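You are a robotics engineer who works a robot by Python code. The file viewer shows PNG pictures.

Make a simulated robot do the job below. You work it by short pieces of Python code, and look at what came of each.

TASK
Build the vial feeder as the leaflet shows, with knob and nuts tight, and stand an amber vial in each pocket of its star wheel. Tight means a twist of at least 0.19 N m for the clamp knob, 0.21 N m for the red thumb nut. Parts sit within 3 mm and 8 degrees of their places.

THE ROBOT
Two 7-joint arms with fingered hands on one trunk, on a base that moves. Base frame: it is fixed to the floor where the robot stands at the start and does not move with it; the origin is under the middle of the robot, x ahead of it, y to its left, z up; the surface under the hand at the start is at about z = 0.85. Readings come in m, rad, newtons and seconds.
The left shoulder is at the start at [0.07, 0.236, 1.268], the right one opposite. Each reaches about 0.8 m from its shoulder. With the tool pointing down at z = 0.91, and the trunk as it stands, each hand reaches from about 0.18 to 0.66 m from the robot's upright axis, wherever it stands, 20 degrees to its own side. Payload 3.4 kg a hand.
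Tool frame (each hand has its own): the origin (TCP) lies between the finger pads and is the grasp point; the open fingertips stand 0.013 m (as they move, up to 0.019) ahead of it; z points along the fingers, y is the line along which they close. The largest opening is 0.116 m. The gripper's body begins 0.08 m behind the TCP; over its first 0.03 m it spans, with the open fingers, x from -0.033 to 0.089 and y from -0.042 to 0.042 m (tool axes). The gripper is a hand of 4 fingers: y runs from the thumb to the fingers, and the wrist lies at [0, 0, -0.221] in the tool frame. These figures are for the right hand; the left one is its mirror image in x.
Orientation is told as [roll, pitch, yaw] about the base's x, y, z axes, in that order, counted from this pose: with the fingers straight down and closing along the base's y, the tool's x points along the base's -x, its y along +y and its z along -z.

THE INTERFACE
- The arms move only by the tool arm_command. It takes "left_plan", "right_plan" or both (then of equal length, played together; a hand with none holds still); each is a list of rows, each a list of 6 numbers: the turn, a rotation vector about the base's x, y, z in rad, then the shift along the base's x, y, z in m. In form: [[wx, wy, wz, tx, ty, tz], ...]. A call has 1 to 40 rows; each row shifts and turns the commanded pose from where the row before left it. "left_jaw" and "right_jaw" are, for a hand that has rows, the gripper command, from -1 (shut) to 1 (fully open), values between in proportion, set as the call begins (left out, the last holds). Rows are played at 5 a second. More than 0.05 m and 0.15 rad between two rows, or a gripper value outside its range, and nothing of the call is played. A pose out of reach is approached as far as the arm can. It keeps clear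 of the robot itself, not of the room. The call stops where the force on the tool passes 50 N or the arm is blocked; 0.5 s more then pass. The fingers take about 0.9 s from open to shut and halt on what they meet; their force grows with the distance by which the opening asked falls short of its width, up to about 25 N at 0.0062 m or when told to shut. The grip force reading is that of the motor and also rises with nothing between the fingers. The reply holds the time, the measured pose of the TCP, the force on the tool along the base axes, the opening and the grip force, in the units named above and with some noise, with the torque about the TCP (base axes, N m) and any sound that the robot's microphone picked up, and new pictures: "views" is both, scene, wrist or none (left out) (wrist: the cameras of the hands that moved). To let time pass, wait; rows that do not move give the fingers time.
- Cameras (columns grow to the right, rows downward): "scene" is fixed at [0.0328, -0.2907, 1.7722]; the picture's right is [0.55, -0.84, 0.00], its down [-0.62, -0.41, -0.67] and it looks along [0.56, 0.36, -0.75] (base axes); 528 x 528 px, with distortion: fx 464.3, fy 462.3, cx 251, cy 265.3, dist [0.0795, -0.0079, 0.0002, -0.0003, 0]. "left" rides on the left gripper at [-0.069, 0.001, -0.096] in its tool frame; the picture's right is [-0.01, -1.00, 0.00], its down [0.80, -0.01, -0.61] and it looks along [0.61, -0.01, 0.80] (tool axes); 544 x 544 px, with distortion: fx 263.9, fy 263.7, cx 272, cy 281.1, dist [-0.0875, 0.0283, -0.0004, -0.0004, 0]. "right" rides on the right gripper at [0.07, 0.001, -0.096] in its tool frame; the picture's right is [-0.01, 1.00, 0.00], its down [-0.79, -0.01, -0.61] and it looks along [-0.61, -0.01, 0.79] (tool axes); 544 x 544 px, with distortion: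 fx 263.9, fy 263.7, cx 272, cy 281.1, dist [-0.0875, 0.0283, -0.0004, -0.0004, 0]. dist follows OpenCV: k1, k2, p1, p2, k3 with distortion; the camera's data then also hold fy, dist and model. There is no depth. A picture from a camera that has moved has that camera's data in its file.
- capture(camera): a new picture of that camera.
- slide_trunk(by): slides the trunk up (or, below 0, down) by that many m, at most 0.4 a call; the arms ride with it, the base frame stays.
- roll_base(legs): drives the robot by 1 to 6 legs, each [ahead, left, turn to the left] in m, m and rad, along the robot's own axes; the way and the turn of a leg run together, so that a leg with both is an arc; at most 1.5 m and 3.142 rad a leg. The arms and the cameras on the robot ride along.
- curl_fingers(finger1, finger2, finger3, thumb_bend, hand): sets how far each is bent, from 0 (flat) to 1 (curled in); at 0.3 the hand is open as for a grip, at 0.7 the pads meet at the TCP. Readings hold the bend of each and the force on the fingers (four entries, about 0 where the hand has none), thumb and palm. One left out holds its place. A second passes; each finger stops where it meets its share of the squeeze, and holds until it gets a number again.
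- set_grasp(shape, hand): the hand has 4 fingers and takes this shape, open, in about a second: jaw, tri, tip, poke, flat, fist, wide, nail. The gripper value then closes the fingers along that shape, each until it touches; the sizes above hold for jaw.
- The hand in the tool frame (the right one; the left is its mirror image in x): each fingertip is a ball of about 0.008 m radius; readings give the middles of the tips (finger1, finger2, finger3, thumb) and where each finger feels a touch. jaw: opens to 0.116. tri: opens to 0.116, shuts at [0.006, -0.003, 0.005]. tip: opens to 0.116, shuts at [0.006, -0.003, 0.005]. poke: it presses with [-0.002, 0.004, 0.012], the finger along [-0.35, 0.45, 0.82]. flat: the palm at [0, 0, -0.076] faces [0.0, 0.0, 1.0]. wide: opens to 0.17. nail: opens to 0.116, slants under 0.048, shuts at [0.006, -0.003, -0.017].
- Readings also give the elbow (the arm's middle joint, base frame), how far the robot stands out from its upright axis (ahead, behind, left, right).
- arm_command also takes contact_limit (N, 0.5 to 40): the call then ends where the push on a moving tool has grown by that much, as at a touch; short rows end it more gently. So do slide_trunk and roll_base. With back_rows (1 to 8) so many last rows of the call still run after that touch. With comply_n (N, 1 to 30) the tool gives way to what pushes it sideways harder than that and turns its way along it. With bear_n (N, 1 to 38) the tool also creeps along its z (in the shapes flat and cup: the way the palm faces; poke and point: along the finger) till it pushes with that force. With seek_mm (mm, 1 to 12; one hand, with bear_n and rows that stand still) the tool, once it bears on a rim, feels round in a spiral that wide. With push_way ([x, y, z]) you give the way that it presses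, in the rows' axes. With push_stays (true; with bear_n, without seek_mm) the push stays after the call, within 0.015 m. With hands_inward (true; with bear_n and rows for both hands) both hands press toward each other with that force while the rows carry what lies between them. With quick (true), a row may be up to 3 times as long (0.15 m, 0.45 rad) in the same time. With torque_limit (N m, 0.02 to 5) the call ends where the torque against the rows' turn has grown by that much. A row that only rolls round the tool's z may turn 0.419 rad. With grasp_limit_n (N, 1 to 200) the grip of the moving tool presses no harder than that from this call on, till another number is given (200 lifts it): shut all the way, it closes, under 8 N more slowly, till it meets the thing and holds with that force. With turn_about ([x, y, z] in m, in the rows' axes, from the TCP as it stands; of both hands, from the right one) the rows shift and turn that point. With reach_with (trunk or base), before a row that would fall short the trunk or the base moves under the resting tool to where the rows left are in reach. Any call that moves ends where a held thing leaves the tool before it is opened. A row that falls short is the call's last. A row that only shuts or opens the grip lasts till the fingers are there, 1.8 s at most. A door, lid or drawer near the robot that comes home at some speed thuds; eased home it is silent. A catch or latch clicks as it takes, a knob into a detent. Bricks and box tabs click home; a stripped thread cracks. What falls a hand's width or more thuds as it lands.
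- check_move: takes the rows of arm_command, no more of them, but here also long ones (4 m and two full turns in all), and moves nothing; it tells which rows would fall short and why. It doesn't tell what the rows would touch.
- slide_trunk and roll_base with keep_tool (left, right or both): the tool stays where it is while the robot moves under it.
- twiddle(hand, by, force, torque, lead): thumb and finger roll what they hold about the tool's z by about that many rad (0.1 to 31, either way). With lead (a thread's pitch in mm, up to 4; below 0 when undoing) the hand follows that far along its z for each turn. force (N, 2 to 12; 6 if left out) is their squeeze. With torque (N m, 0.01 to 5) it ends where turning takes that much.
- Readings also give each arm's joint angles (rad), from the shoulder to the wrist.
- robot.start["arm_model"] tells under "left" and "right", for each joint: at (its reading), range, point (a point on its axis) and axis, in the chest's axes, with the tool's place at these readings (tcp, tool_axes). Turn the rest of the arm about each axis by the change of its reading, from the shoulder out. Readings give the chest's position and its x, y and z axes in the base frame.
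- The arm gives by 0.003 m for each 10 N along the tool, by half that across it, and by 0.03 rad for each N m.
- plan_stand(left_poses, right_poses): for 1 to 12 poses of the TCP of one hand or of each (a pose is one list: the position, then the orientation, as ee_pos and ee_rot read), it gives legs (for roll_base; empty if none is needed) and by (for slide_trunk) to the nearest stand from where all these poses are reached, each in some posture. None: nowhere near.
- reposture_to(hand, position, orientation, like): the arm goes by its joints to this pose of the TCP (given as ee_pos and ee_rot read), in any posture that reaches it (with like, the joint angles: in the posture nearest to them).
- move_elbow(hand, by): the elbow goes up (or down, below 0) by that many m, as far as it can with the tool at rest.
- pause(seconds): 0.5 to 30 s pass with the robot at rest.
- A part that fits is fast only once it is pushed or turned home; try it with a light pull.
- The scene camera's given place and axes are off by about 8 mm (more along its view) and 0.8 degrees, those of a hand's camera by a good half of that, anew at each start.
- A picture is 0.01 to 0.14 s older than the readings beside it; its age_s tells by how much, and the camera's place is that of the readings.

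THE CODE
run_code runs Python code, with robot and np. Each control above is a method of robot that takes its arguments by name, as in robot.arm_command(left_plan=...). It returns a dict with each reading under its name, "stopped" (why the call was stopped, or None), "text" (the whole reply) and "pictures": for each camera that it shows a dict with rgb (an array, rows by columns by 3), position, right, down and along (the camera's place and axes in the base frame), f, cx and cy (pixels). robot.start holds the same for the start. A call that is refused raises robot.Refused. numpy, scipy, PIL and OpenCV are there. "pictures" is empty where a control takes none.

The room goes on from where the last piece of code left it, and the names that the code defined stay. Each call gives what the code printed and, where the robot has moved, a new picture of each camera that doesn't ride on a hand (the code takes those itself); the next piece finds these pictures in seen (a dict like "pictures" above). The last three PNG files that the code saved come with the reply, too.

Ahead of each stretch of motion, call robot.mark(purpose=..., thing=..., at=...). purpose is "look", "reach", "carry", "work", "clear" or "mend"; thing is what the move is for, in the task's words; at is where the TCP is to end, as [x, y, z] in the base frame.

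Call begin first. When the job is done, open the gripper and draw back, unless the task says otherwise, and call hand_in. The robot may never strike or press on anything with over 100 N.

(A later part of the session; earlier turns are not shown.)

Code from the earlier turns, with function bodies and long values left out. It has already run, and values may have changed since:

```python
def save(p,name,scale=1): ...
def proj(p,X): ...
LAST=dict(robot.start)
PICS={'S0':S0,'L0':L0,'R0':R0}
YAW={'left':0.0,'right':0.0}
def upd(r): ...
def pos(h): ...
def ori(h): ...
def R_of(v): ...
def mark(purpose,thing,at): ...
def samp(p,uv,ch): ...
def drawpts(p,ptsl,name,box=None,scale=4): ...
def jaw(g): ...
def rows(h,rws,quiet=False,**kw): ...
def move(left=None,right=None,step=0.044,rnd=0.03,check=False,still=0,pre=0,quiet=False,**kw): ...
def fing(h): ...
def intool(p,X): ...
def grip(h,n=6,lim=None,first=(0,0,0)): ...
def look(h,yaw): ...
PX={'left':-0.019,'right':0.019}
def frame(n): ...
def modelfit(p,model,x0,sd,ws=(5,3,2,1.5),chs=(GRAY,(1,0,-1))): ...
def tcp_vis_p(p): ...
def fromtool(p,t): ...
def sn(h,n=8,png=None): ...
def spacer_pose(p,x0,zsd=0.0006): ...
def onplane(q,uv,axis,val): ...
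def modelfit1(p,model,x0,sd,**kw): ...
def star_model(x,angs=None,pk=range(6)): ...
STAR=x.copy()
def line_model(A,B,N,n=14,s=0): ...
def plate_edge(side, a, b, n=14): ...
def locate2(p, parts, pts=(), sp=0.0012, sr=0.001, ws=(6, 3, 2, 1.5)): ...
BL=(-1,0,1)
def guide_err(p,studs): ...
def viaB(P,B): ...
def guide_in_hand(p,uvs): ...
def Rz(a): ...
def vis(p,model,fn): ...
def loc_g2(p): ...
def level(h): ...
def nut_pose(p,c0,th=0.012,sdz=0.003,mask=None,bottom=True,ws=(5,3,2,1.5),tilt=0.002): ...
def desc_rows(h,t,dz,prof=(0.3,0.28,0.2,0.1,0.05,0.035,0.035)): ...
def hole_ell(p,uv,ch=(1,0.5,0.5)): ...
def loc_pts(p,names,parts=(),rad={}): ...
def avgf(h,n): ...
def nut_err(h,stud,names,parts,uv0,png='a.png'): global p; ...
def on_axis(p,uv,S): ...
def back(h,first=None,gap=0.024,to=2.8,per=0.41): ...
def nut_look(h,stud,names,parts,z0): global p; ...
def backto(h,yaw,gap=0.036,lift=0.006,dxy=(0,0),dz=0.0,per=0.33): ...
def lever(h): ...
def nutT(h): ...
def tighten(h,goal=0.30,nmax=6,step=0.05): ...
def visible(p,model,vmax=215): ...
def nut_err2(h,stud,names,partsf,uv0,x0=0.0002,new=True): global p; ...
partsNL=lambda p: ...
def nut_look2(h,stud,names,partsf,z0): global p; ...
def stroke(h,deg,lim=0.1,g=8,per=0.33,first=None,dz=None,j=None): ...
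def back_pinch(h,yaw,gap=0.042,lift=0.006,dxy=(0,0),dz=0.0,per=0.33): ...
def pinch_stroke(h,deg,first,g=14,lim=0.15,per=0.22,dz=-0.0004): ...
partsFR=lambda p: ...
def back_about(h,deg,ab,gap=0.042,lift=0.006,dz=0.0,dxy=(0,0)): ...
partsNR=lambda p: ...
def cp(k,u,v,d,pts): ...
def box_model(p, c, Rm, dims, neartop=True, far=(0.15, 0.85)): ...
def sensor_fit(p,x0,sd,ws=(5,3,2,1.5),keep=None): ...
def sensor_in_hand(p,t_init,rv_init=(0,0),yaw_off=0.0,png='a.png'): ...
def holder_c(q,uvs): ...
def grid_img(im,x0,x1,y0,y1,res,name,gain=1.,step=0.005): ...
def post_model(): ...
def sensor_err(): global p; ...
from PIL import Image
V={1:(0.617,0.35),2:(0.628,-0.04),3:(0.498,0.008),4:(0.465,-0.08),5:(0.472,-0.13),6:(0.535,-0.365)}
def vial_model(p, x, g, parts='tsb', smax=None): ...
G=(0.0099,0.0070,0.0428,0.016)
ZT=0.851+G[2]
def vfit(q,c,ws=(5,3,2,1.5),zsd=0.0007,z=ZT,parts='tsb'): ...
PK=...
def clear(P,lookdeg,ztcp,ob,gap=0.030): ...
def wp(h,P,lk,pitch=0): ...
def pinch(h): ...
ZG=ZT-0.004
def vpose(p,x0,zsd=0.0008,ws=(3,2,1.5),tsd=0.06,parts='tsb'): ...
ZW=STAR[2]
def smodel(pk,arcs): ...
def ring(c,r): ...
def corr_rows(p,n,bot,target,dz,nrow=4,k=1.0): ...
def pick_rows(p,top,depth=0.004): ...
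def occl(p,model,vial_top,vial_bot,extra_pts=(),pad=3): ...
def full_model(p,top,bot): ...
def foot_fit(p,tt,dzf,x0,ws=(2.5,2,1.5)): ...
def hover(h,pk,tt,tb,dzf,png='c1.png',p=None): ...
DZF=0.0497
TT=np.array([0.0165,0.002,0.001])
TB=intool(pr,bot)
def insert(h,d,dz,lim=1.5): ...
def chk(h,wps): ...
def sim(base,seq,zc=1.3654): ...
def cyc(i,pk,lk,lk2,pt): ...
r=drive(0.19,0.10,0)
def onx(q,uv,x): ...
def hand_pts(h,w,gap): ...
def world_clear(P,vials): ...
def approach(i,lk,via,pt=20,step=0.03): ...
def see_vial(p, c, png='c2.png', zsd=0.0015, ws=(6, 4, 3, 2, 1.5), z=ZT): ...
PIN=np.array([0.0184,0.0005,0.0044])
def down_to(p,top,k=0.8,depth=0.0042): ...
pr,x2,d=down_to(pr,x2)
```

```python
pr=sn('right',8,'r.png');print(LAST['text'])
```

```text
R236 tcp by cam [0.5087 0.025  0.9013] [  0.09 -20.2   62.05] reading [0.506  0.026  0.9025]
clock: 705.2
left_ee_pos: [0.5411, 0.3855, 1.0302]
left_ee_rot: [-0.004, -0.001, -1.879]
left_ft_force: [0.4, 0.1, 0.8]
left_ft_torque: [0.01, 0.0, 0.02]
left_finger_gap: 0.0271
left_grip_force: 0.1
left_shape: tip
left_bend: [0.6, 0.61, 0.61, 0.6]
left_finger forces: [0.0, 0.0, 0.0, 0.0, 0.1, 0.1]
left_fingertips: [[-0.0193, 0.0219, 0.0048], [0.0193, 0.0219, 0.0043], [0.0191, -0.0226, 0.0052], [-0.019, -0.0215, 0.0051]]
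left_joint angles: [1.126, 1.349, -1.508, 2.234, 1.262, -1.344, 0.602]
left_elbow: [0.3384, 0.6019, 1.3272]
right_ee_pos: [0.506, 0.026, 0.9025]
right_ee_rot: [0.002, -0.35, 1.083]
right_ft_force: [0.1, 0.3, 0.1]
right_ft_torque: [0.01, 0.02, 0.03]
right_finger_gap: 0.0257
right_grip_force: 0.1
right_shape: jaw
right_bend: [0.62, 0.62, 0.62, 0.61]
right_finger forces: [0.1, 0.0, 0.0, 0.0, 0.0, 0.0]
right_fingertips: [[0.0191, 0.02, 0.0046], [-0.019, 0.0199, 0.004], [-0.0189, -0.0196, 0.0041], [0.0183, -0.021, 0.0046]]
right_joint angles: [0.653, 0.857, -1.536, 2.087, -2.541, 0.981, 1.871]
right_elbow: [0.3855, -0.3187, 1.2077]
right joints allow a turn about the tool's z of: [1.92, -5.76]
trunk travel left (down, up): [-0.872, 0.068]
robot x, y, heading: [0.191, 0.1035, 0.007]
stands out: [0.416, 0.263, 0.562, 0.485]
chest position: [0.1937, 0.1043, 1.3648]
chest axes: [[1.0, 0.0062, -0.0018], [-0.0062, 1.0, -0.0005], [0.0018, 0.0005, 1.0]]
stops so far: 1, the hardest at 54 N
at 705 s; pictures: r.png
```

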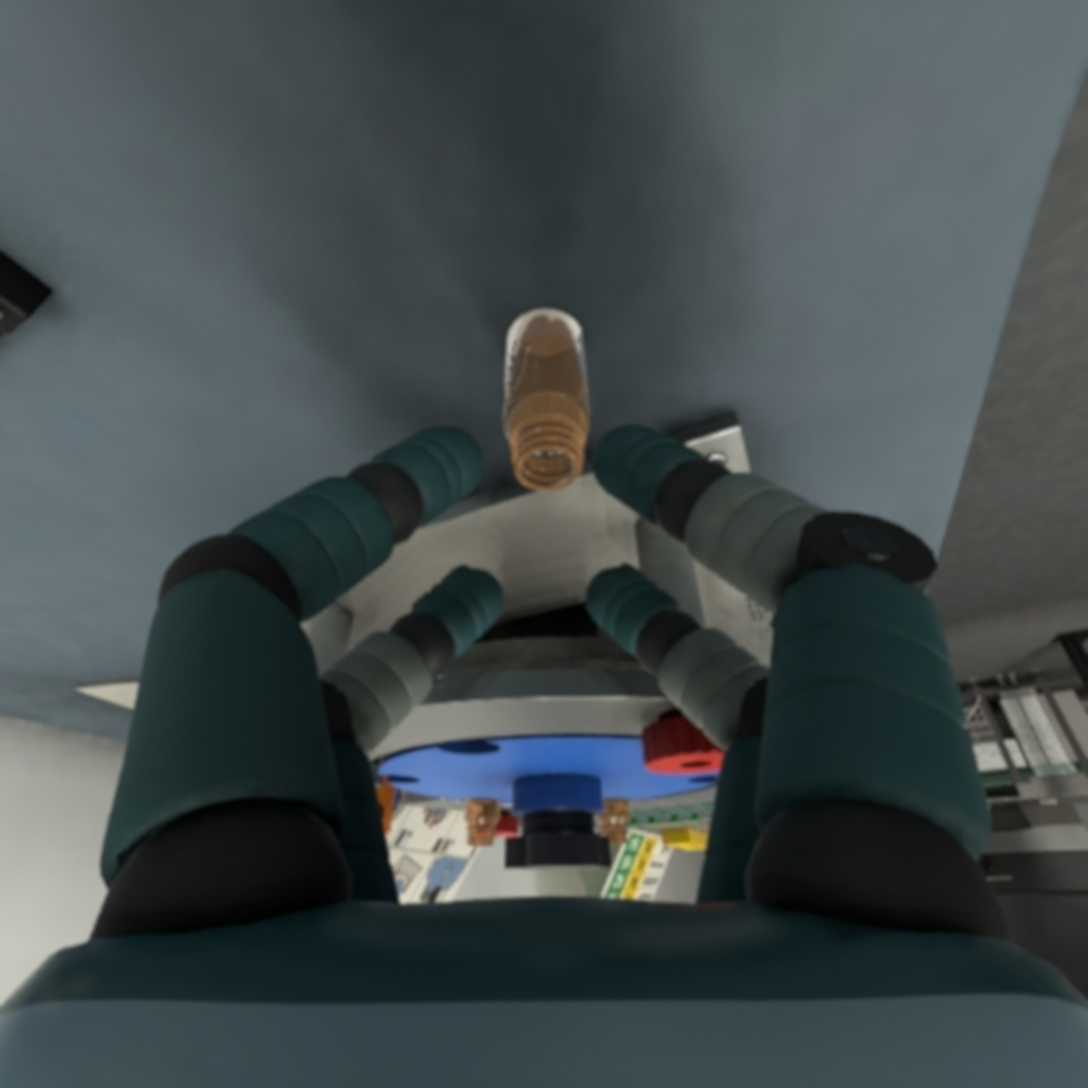

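```python
def take(d,xv):
    global TT,TB,DZF
    mark('reach','amber vial',pos('right')+d)
    r=grip('right',n=5,lim=5,first=tuple(0.8*d))
    p=sn('right',8);t0,_=tcp_vis_p(p)
    # foot still on the table: fit it there
    top=fromtool(p,PIN)+[0,0,0.0042]
    x,E,e,M=vfit(p,top,ws=(4,3,2,1.5),zsd=0.0005,z=top[2],parts='tsb');print('upright fit',x,'%.2f'%e,intool(p,x))
    zf=0.5*(x[2]-G[2])+0.5*(0.851+t0[2]-0.5*(t0[2]+pos('right')[2]))
    DZF=t0[2]-zf
    x,n,bot,E,e,M=vpose(p,np.r_[x[:2],zf+G[2]],zsd=0.0001,tsd=0.03)
    TT=intool(p,x[:3]);TB=intool(p,bot);print('tilt',np.degrees(x[3:]),'%.2f'%e,'TT',TT,'TB',TB,'DZF',DZF,t0[2]-bot[2])
    drawpts(p,[E,M],'c2.png',(200,120,350,265),6);return p
pr=take(d,x2)
```

```text
right pos [0.507, 0.0259, 0.9004] rot [  0.29 -20.05  61.99] F [-0.3, 0.0, -0.9] T [0.01, 0.01, 0.03] gap 0.0075 grip 5.2 q [0.651, 0.855, -1.536, 2.082, -2.543, 0.977, 1.869] stopped None t 706.9
  > right joints allow a turn about the tool's z of: [1.92, -5.76]
  > stops so far: 1, the hardest at 54 N
right tips [[0.0193, 0.0122, 0.0045], [-0.0186, 0.0049, 0.0036], [-0.0186, -0.0067, 0.0039], [0.0178, -0.011, 0.0038]] f [2.9, 0.0, 0.0, 0.0, 2.9, 0.0]
R237 tcp by cam [0.5082 0.0251 0.8988] [  0.07 -20.1   62.08] reading [0.507  0.0259 0.9004]
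upright fit [0.5    0.0115 0.8929] 0.27 [0.0169 0.0009 0.0002]
tilt [ 1.9266 -0.056 ] 0.07 TT [0.0164 0.     0.0003] TB [0.0317 0.0013 0.0402] DZF 0.048689228799140505 0.048684687614167665
at 707 s; pictures: scene, c2.png
```

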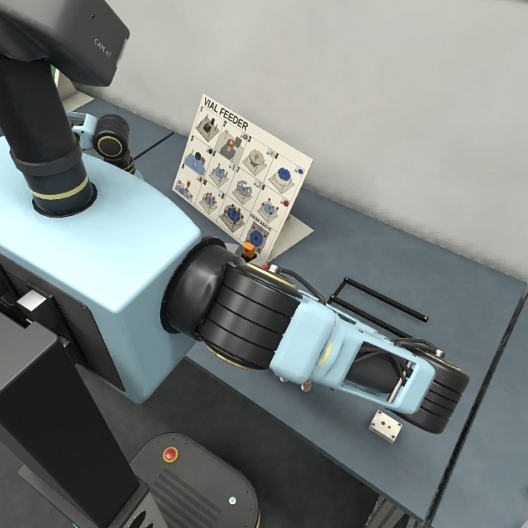

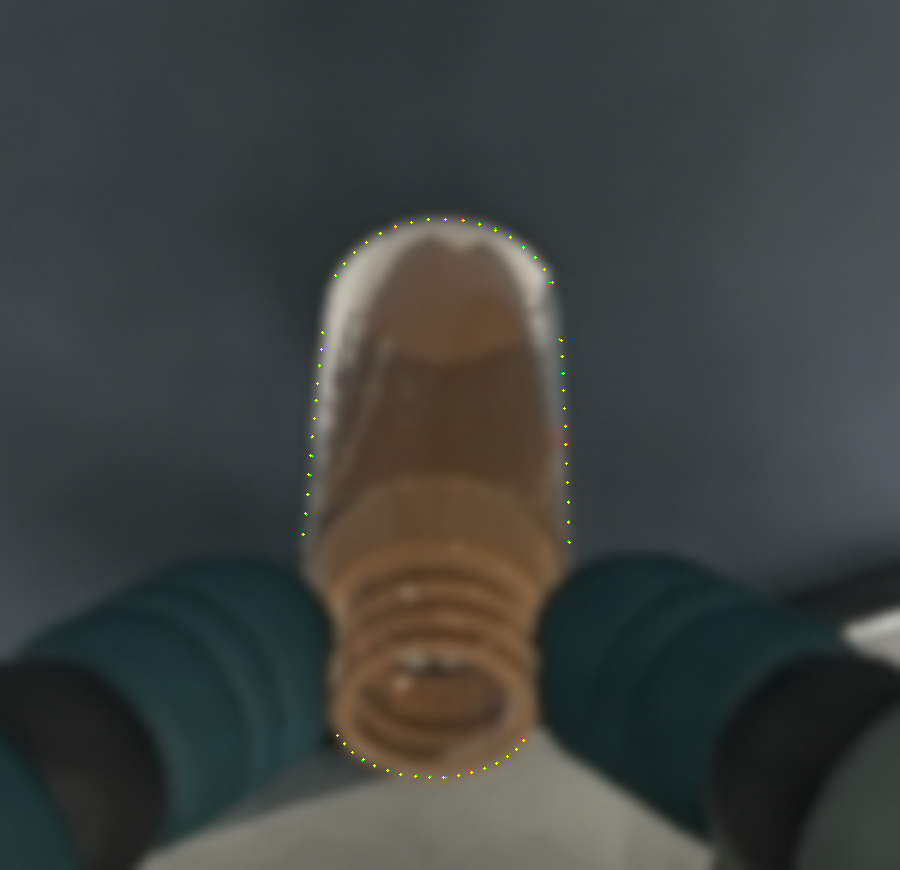

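```python
def wpf(F,lk,pt=20):
    v=np.array(wp('right',[0,0,0],lk,pt));v[:3]=np.array(F)-R_of(v)@TB;return list(v)
def carry(pk,lk0,lk1,via,zend=0.9325,step=0.026):
    F=pos('right')+ori('right')@TB
    Rw=[wpf([F[0],F[1],F[2]+0.03],lk0)]+via+[wpf([*PK[pk],0.946],lk1),wpf([*PK[pk],zend],lk1)]
    mark('carry','amber vial',Rw[-1][:3])
    r=move(right=Rw,step=step,rnd=0.015,pre=1,still=1);fing('right');print('aim',np.round(Rw[-1][:3],4))
    return Rw[-1]
aim=carry(148,62,112,[wpf([0.499,0.013,0.925],66),wpf([0.500,0.04,0.960],76),wpf([0.508,0.13,0.960],100),wpf([0.513,0.188,0.955],110)])
pr,x,n,bot=hover('right',148,TT,TB,DZF);save(pr,'r.png',2)
```

```text
right pos [0.5076, 0.2142, 0.9812] rot [ -0.17 -20.23 112.13] F [0.8, -0.6, 0.2] T [0.04, 0.02, 0.0] gap 0.006 grip 5.4 q [0.984, 0.206, -1.557, 1.703, -2.0, 1.222, 1.094] stopped None t 711.1
  > right joints allow a turn about the tool's z of: [2.269, -4.189]
  > stops so far: 1, the hardest at 54 N
right tips [[0.0193, 0.0122, 0.0045], [-0.0186, 0.0049, 0.0036], [-0.0186, -0.0067, 0.0039], [0.0178, -0.011, 0.0038]] f [4.2, 0.1, 0.0, 0.1, 4.2, 0.1]
aim [0.509  0.2161 0.9812]
R238 tcp by cam [0.5091 0.2155 0.9804] [ -0.35 -20.07 112.12] reading [0.5076 0.2142 0.9812]
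locate2 [-0.15  0.02  0.29 -0.03  0.05 -0.02] n 50 res 0.05 [] tcp [0.509  0.2155 0.9807]
top [0.5149 0.2014 0.9748] tilt [1.347  0.6711] res 0.27 tool bot [0.0312 0.0012 0.0404] | foot [0.5139 0.2009 0.932 ] err [-0.     -0.0001]
at 711 s; pictures: scene, c1.png, r.png
```

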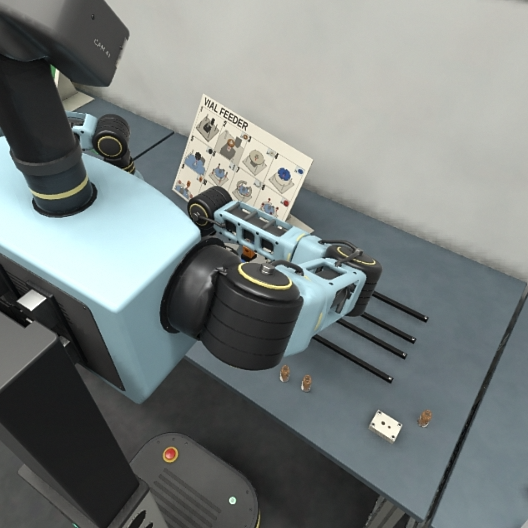

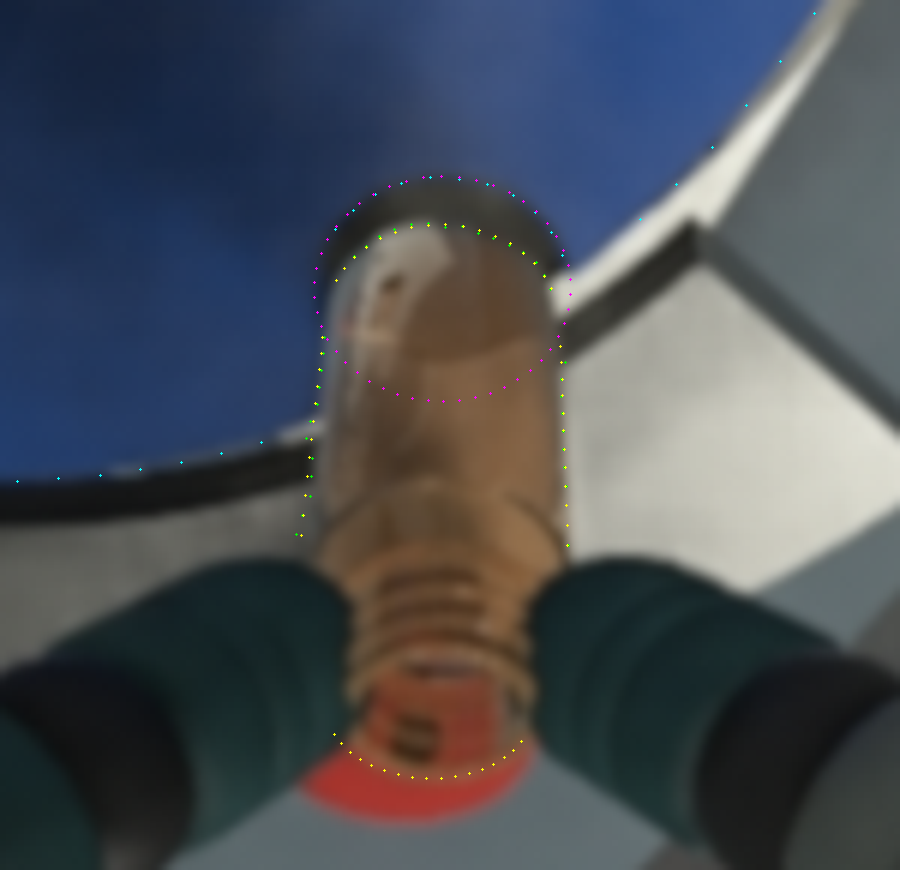

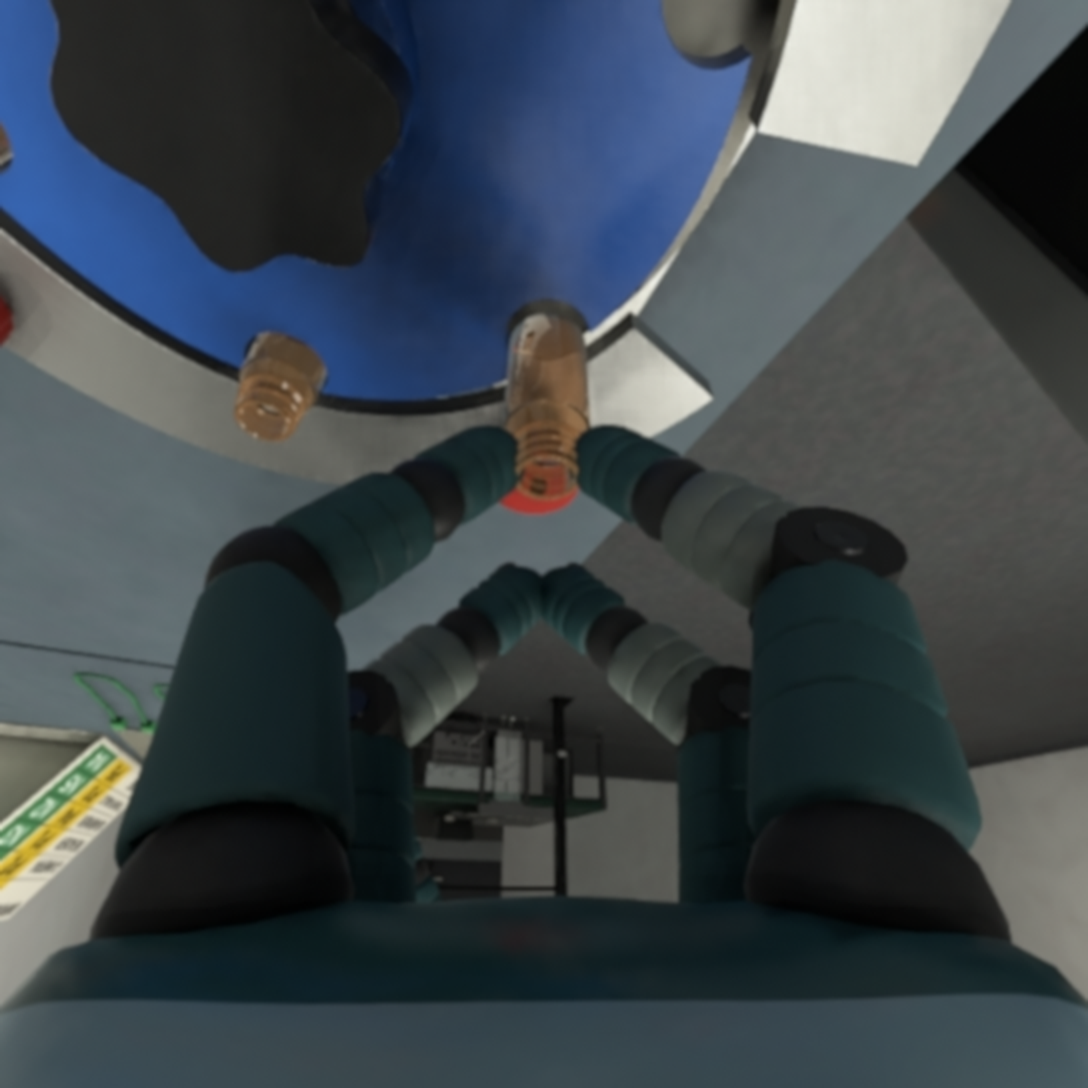

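```python
mark('carry','amber vial',pos('right')+[0,0,-0.0035])
r=rows('right',[[-0.0003,-0.0005,-0.002],[0,0,-0.0015]]);fing('right')
pr,x,n,bot=hover('right',148,TT,TB,DZF)
```

```text
right pos [0.5081, 0.2155, 0.9766] rot [ -0.17 -20.17 112.01] F [-0.8, -0.1, 0.1] T [-0.01, -0.01, 0.02] gap 0.006 grip 5.1 q [0.979, 0.204, -1.56, 1.693, -2.004, 1.216, 1.087] stopped None t 712.0
  > right joints allow a turn about the tool's z of: [2.443, -4.189]
  > stops so far: 1, the hardest at 54 N
right tips [[0.0193, 0.0122, 0.0045], [-0.0186, 0.0049, 0.0036], [-0.0186, -0.0067, 0.0039], [0.0178, -0.011, 0.0038]] f [4.2, 0.0, 0.1, 0.0, 4.2, 0.0]
R239 tcp by cam [0.5091 0.2155 0.9758] [ -0.37 -20.09 112.08] reading [0.5081 0.2155 0.9766]
locate2 [-0.3  -0.33  0.73 -0.08  0.11 -0.11] n 38 res 0.06 [] tcp [0.5088 0.2151 0.9766]
top [0.5154 0.2012 0.9706] tilt [2.7472 2.6055] res 0.33 tool bot [0.0321 0.002  0.0401] | foot [0.5133 0.1993 0.9279] err [0.0005 0.0015]
at 712 s; pictures: scene, c1.png
```

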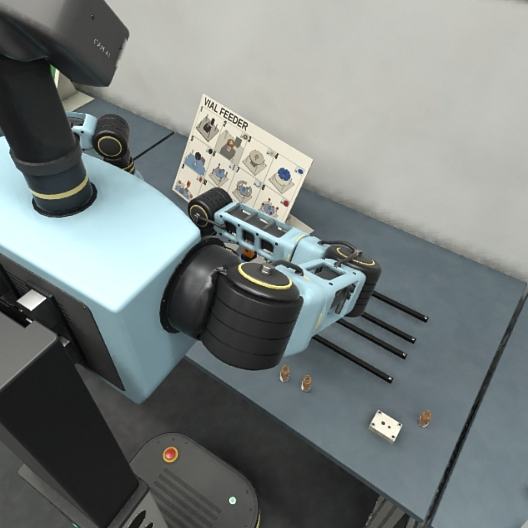

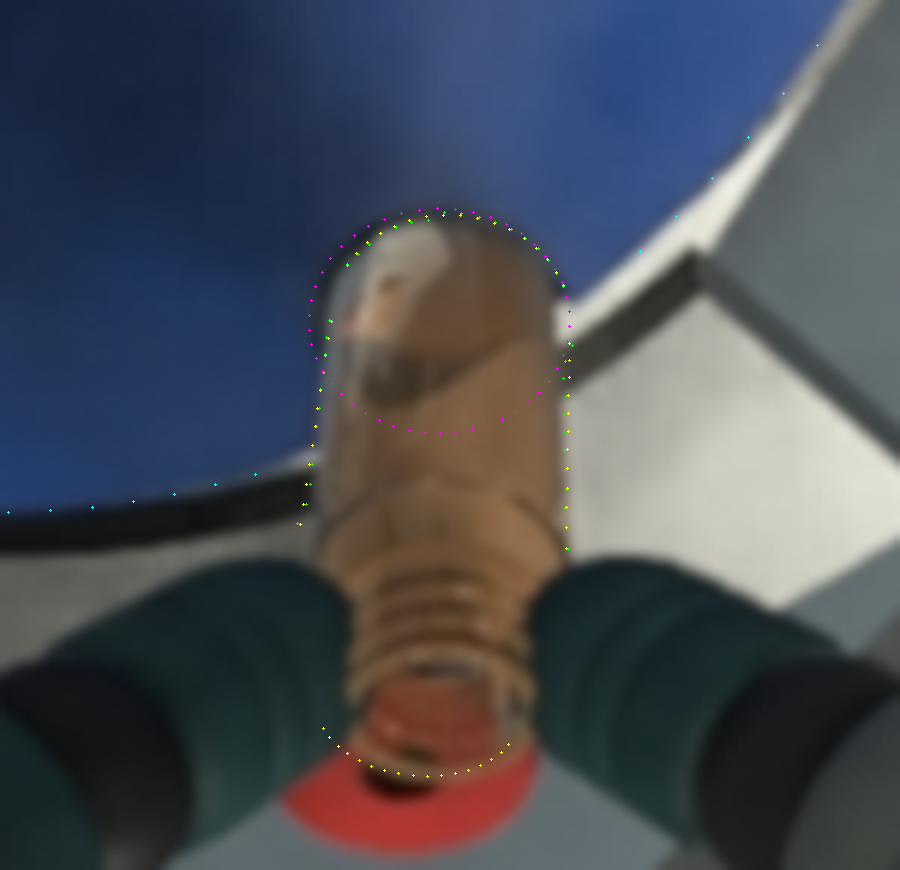

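```python
z0=pos('right')[2]
r=insert('right',(0.0001,0.0003),0.0238);print('went down',z0-pos('right')[2])
pr=sn('right',8);drawpts(pr,[proj(pr,ring([*PK[148],ZW],0.011))],'c1.png',(200,120,350,265),6)
```

```text
right pos [0.5078, 0.2156, 0.9711] rot [ -0.17 -20.17 112.01] F [-0.1, 0.1, 0.5] T [-0.04, 0.01, 0.02] gap 0.006 grip 5.0 q [0.97, 0.199, -1.567, 1.679, -2.011, 1.206, 1.084] stopped stopped in row 5 (right hand): the force on the tool changed by as much as was asked; the commanded pose now lies on the row's line, as far along as the tool got t 713.5
  > right joints allow a turn about the tool's z of: [2.443, -4.189]
  > stops so far: 1, the hardest at 54 N
  > stopped in row 5 (right hand): the force on the tool changed by as much as was asked; the commanded pose now lies on the row's line, as far along as the tool got
right tips [[0.0193, 0.0122, 0.0045], [-0.0186, 0.0049, 0.0036], [-0.0186, -0.0067, 0.0039], [0.0178, -0.011, 0.0038]] f [4.8, 0.1, 0.0, 0.1, 4.5, 0.1]
went down 0.00550000000000006
R240 tcp by cam [0.5093 0.2153 0.9702] [ -0.16 -20.05 112.15] reading [0.5078 0.2156 0.9711]
at 714 s; pictures: scene, c1.png
```

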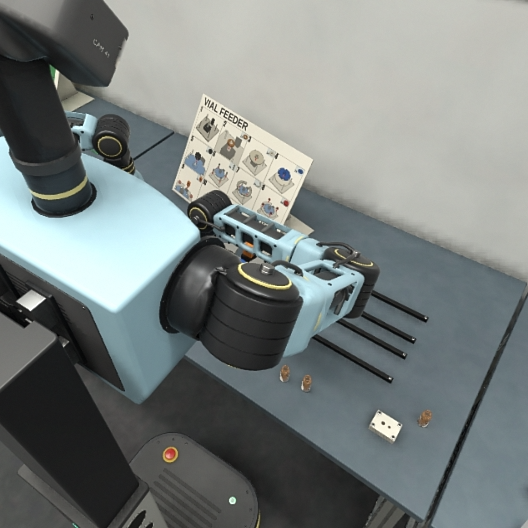

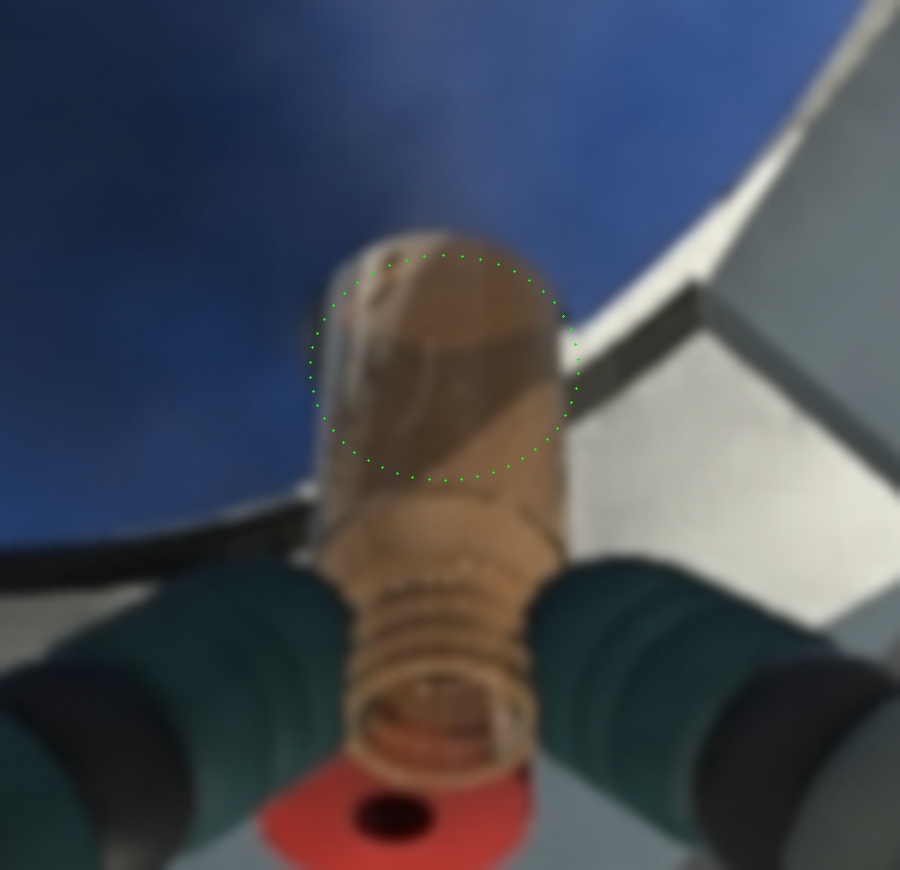

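```python
m=full_model(pr,fromtool(pr,TT),fromtool(pr,TB));E2=loc_pts(pr,[],[(m,BL)])
W=Image.new('RGB',(3*480,780))
for j,k in enumerate(['R238','R239','R240']):
    q=PICS[k];drawpts(q,[proj(q,ring([*PK[148],ZW],0.011)),proj(q,np.array([[STAR[0]+0.0833*np.cos(a),STAR[1]+0.0833*np.sin(a),ZW] for a in np.radians(np.arange(130,165,1))]))],'t.png',(233,135,313,265),6);W.paste(Image.open('t.png'),(j*480,0))
W.save('t.png')
print(LAST['text'])
```

```text
locate2 [-1.84  0.84  0.23 -0.3   0.18 -5.03] n 32 res 0.09 [] tcp [0.5079 0.2163 0.9704]
clock: 713.5
left_ee_pos: [0.5416, 0.3856, 1.0299]
left_ee_rot: [-0.006, -0.001, -1.879]
left_ft_force: [0.2, -0.7, 0.0]
left_ft_torque: [0.01, 0.0, 0.01]
left_finger_gap: 0.0271
left_grip_force: 0.0
left_shape: tip
left_bend: [0.6, 0.61, 0.61, 0.6]
left_finger forces: [0.0, 0.0, 0.0, 0.0, 0.0, 0.0]
left_fingertips: [[-0.0193, 0.0219, 0.0048], [0.0193, 0.0219, 0.0043], [0.0191, -0.0226, 0.0052], [-0.019, -0.0215, 0.0051]]
left_joint angles: [1.127, 1.349, -1.506, 2.238, 1.264, -1.347, 0.606]
left_elbow: [0.3371, 0.6014, 1.3279]
right_ee_pos: [0.5078, 0.2156, 0.9711]
right_ee_rot: [-0.003, -0.352, 1.955]
right_ft_force: [-0.1, 0.1, 0.5]
right_ft_torque: [-0.04, 0.01, 0.02]
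right_finger_gap: 0.006
right_grip_force: 5.0
right_shape: jaw
right_bend: [0.67, 0.71, 0.71, 0.67]
right_finger forces: [4.8, 0.1, 0.0, 0.1, 4.5, 0.1]
right_fingertips: [[0.0193, 0.0122, 0.0045], [-0.0186, 0.0049, 0.0036], [-0.0186, -0.0067, 0.0039], [0.0178, -0.011, 0.0038]]
right_touch: [[0.0189, 0.0066, 0.0037], -, -, [0.0187, -0.0068, 0.0039]]
right_joint angles: [0.97, 0.199, -1.567, 1.679, -2.011, 1.206, 1.084]
right_elbow: [0.4871, -0.1572, 1.2128]
right joints allow a turn about the tool's z of: [2.443, -4.189]
trunk travel left (down, up): [-0.872, 0.068]
robot x, y, heading: [0.191, 0.1035, 0.007]
stands out: [0.417, 0.263, 0.563, 0.311]
chest position: [0.1935, 0.1047, 1.3654]
chest axes: [[1.0, 0.0062, -0.0025], [-0.0062, 1.0, -0.0011], [0.0025, 0.0011, 1.0]]
stops so far: 1, the hardest at 54 N
stopped in row 5 (right hand): the force on the tool changed by as much as was asked; the commanded pose now lies on the row's line, as far along as the tool got
at 714 s; pictures: t.png
```

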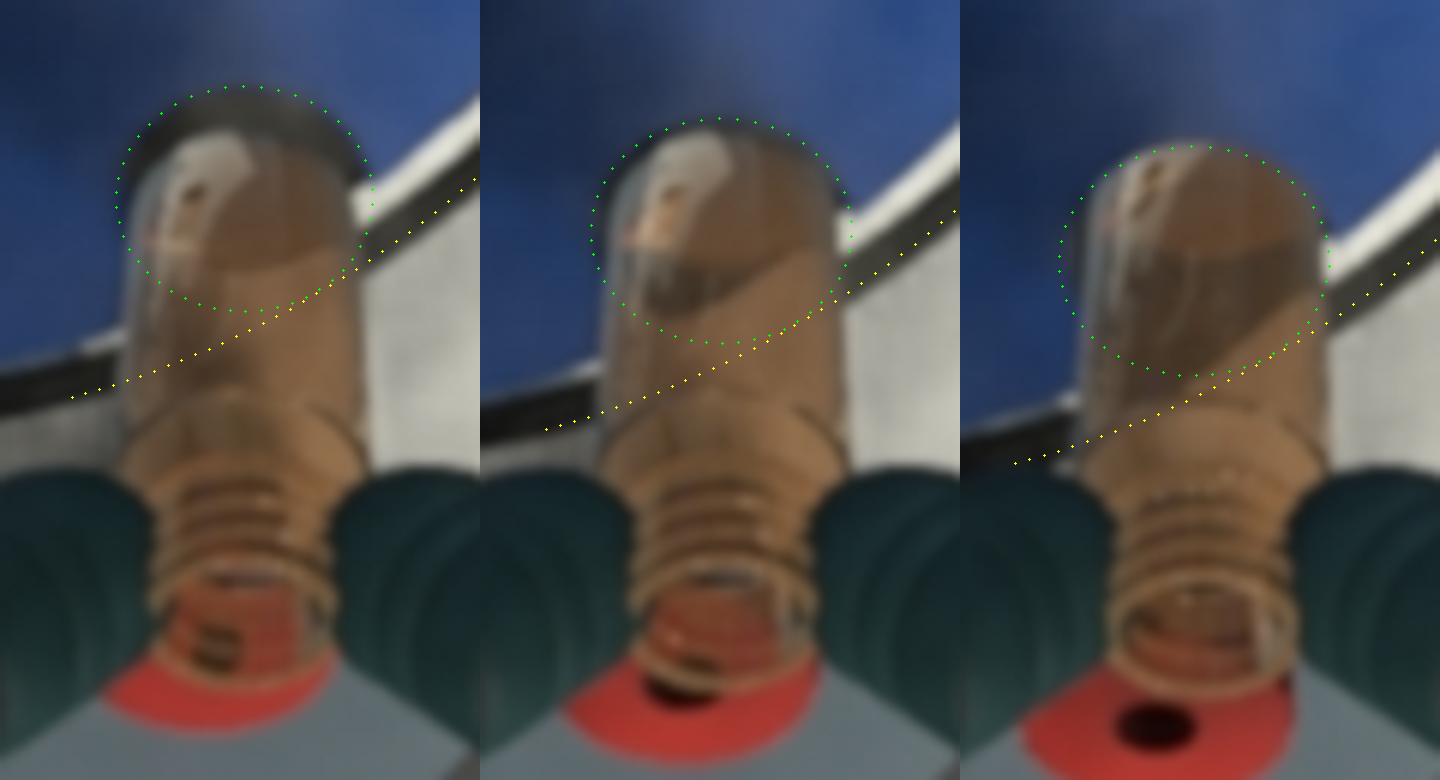

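```python
mark('carry','amber vial',pos('right')+[0,0,-0.018])
r=rows('right',[[0,0,-0.002]]+[[0,0,-0.003]]*4+[[0,0,-0.002]]*2+[[0,0,-0.001],[0,0,0]],contact_limit=1.8);fing('right');print('went down',z0-pos('right')[2])
pr=sn('right',8);drawpts(pr,[proj(pr,ring([*PK[148],ZW],0.011))],'c1.png',(200,120,350,265),6)
```

```text
right pos [0.5089, 0.2155, 0.9693] rot [ -0.17 -20.17 112.01] F [-0.3, 0.7, 1.3] T [-0.03, -0.01, 0.0] gap 0.006 grip 5.6 q [0.969, 0.199, -1.569, 1.677, -2.012, 1.204, 1.082] stopped stopped in row 3 (right hand): the force on the tool changed by as much as was asked; the commanded pose now lies on the row's line, as far along as the tool got t 714.6
  > right joints allow a turn about the tool's z of: [2.443, -4.189]
  > stops so far: 1, the hardest at 54 N
  > stopped in row 3 (right hand): the force on the tool changed by as much as was asked; the commanded pose now lies on the row's line, as far along as the tool got
right tips [[0.0193, 0.0122, 0.0045], [-0.0186, 0.0049, 0.0036], [-0.0186, -0.0067, 0.0039], [0.0178, -0.011, 0.0038]] f [4.9, 0.0, 0.0, 0.0, 4.7, 0.0]
went down 0.007299999999999973
R241 tcp by cam [0.5091 0.2155 0.969 ] [ -0.16 -20.09 112.05] reading [0.5089 0.2155 0.9693]
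at 715 s; pictures: scene, c1.png
```

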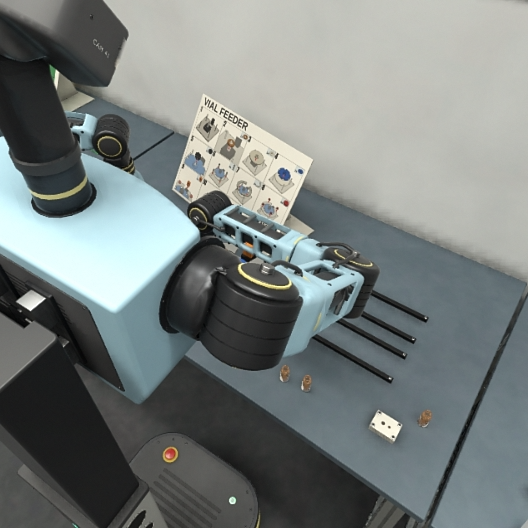

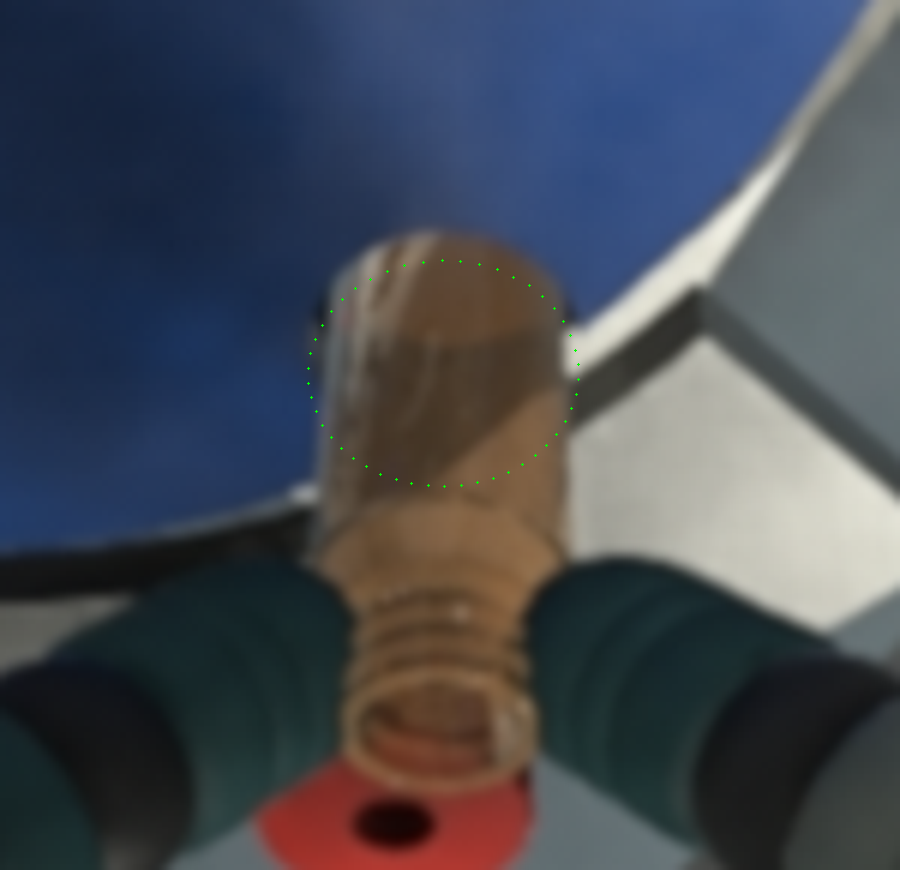

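```python
m=full_model(pr,fromtool(pr,TT),fromtool(pr,TB)+[0,0,0.004]);E2=loc_pts(pr,[],[(m,BL)])
def vial_model2(p,x):
    C,N,S=vial_model(p,x,G,'tsb');top=x[:3];a,b,n=frame(np.array([x[3],x[4],1.]))
    v=p['position']-top;v=v-(v@n)*n;u=v/np.linalg.norm(v);w=np.cross(n,u);C=list(C);N=list(N)
    for t in np.linspace(-0.9,0.9,11):
        e=np.cos(t)*u+np.sin(t)*w;C.append(top-0.0128*n+0.0097*e);N.append(e)
    return np.array(C),np.array(N),np.zeros(len(C))
lk=look('right',YAW['right'])
for zf in [0.926,0.927,0.928,0.929]:
    def pose(x):
        bot=np.r_[x[:2],zf];n=np.r_[x[2:4],1];n/=np.linalg.norm(n);return np.r_[bot+G[2]*n,x[2:4]],n,bot
    b0=np.r_[PK[148],zf]-0.003*lk;t0=fromtool(pr,TT)
    x,E,e,M=modelfit(pr,lambda x:vial_model(pr,pose(x)[0],G,'tsb'),np.r_[b0[:2],(t0-b0)[:2]/0.043],np.array([.004,.004,.1,.1]),ws=(4,3,2,1.5))
    xx,n,bot=pose(x);pp=fromtool(pr,[0.0188,0,0.0038]);dd=pp-xx[:3];dep=-dd@n;off=dd+dep*n
    print(zf,'foot',bot,'err',PK[148]-bot[:2],'tilt',np.degrees(x[2:]),'res %.2f'%e,'pinch depth %.4f'%dep,'pinch off axis along look %.4f'%(off@lk),'TT',intool(pr,xx[:3]),'TB',intool(pr,bot))
    if zf==0.927: drawpts(pr,[E,M,E2[0],proj(pr,ring([*PK[148],ZW],0.011))],'c1.png',(200,120,350,265),6)
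```

```text
locate2 [-1.95  1.46 -0.28 -0.3   0.2  -0.86] n 30 res 0.08 [] tcp [0.5072 0.217  0.9687]
0.926 foot [0.5135 0.1983 0.926 ] err [0.0003 0.0025] tilt [-3.0431 10.7162] res 0.34 pinch depth 0.0100 pinch off axis along look -0.0028 TT [ 0.0112  0.0003 -0.0033] TB [0.0332 0.0013 0.0334]
0.927 foot [0.5137 0.198  0.927 ] err [0.0001 0.0028] tilt [-2.8787  8.1885] res 0.25 pinch depth 0.0109 pinch off axis along look -0.0010 TT [ 0.0127  0.0008 -0.0052] TB [0.0332 0.0012 0.0323]
0.928 foot [0.5143 0.1972 0.928 ] err [-0.0005  0.0035] tilt [-5.4979  9.8921] res 0.28 pinch depth 0.0118 pinch off axis along look -0.0013 TT [ 0.0116  0.0018 -0.0056] TB [0.0337 0.0009 0.0311]
0.929 foot [0.514  0.1972 0.929 ] err [-0.0002  0.0036] tilt [-1.6056  4.5511] res 0.33 pinch depth 0.0128 pinch off axis along look 0.0020 TT [ 0.0153  0.0009 -0.0087] TB [0.0333 0.0012 0.0301]
at 715 s; pictures: c1.png
```

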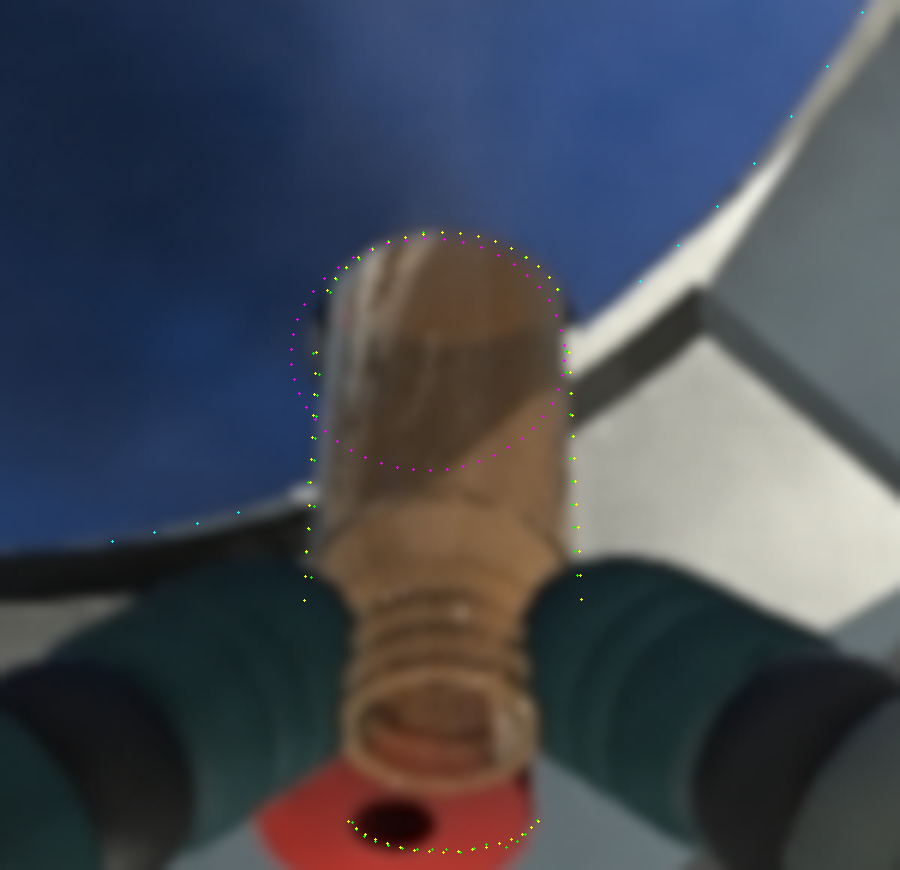

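```python
save(pr,'r.png',2)
W=Image.new('RGB',(2*700,2*450))
for j,k in enumerate(['R238','R239','R240','R241']):
    q=PICS[k];im=Image.fromarray(np.clip(q['rgb'].astype(float)*1.7,0,255).astype('u1')).crop((238,142,308,187)).resize((700,450),Image.BICUBIC);W.paste(im,(j%2*700,j//2*450))
W.save('t.png')
```

```text
at 715 s; pictures: r.png, t.png
```

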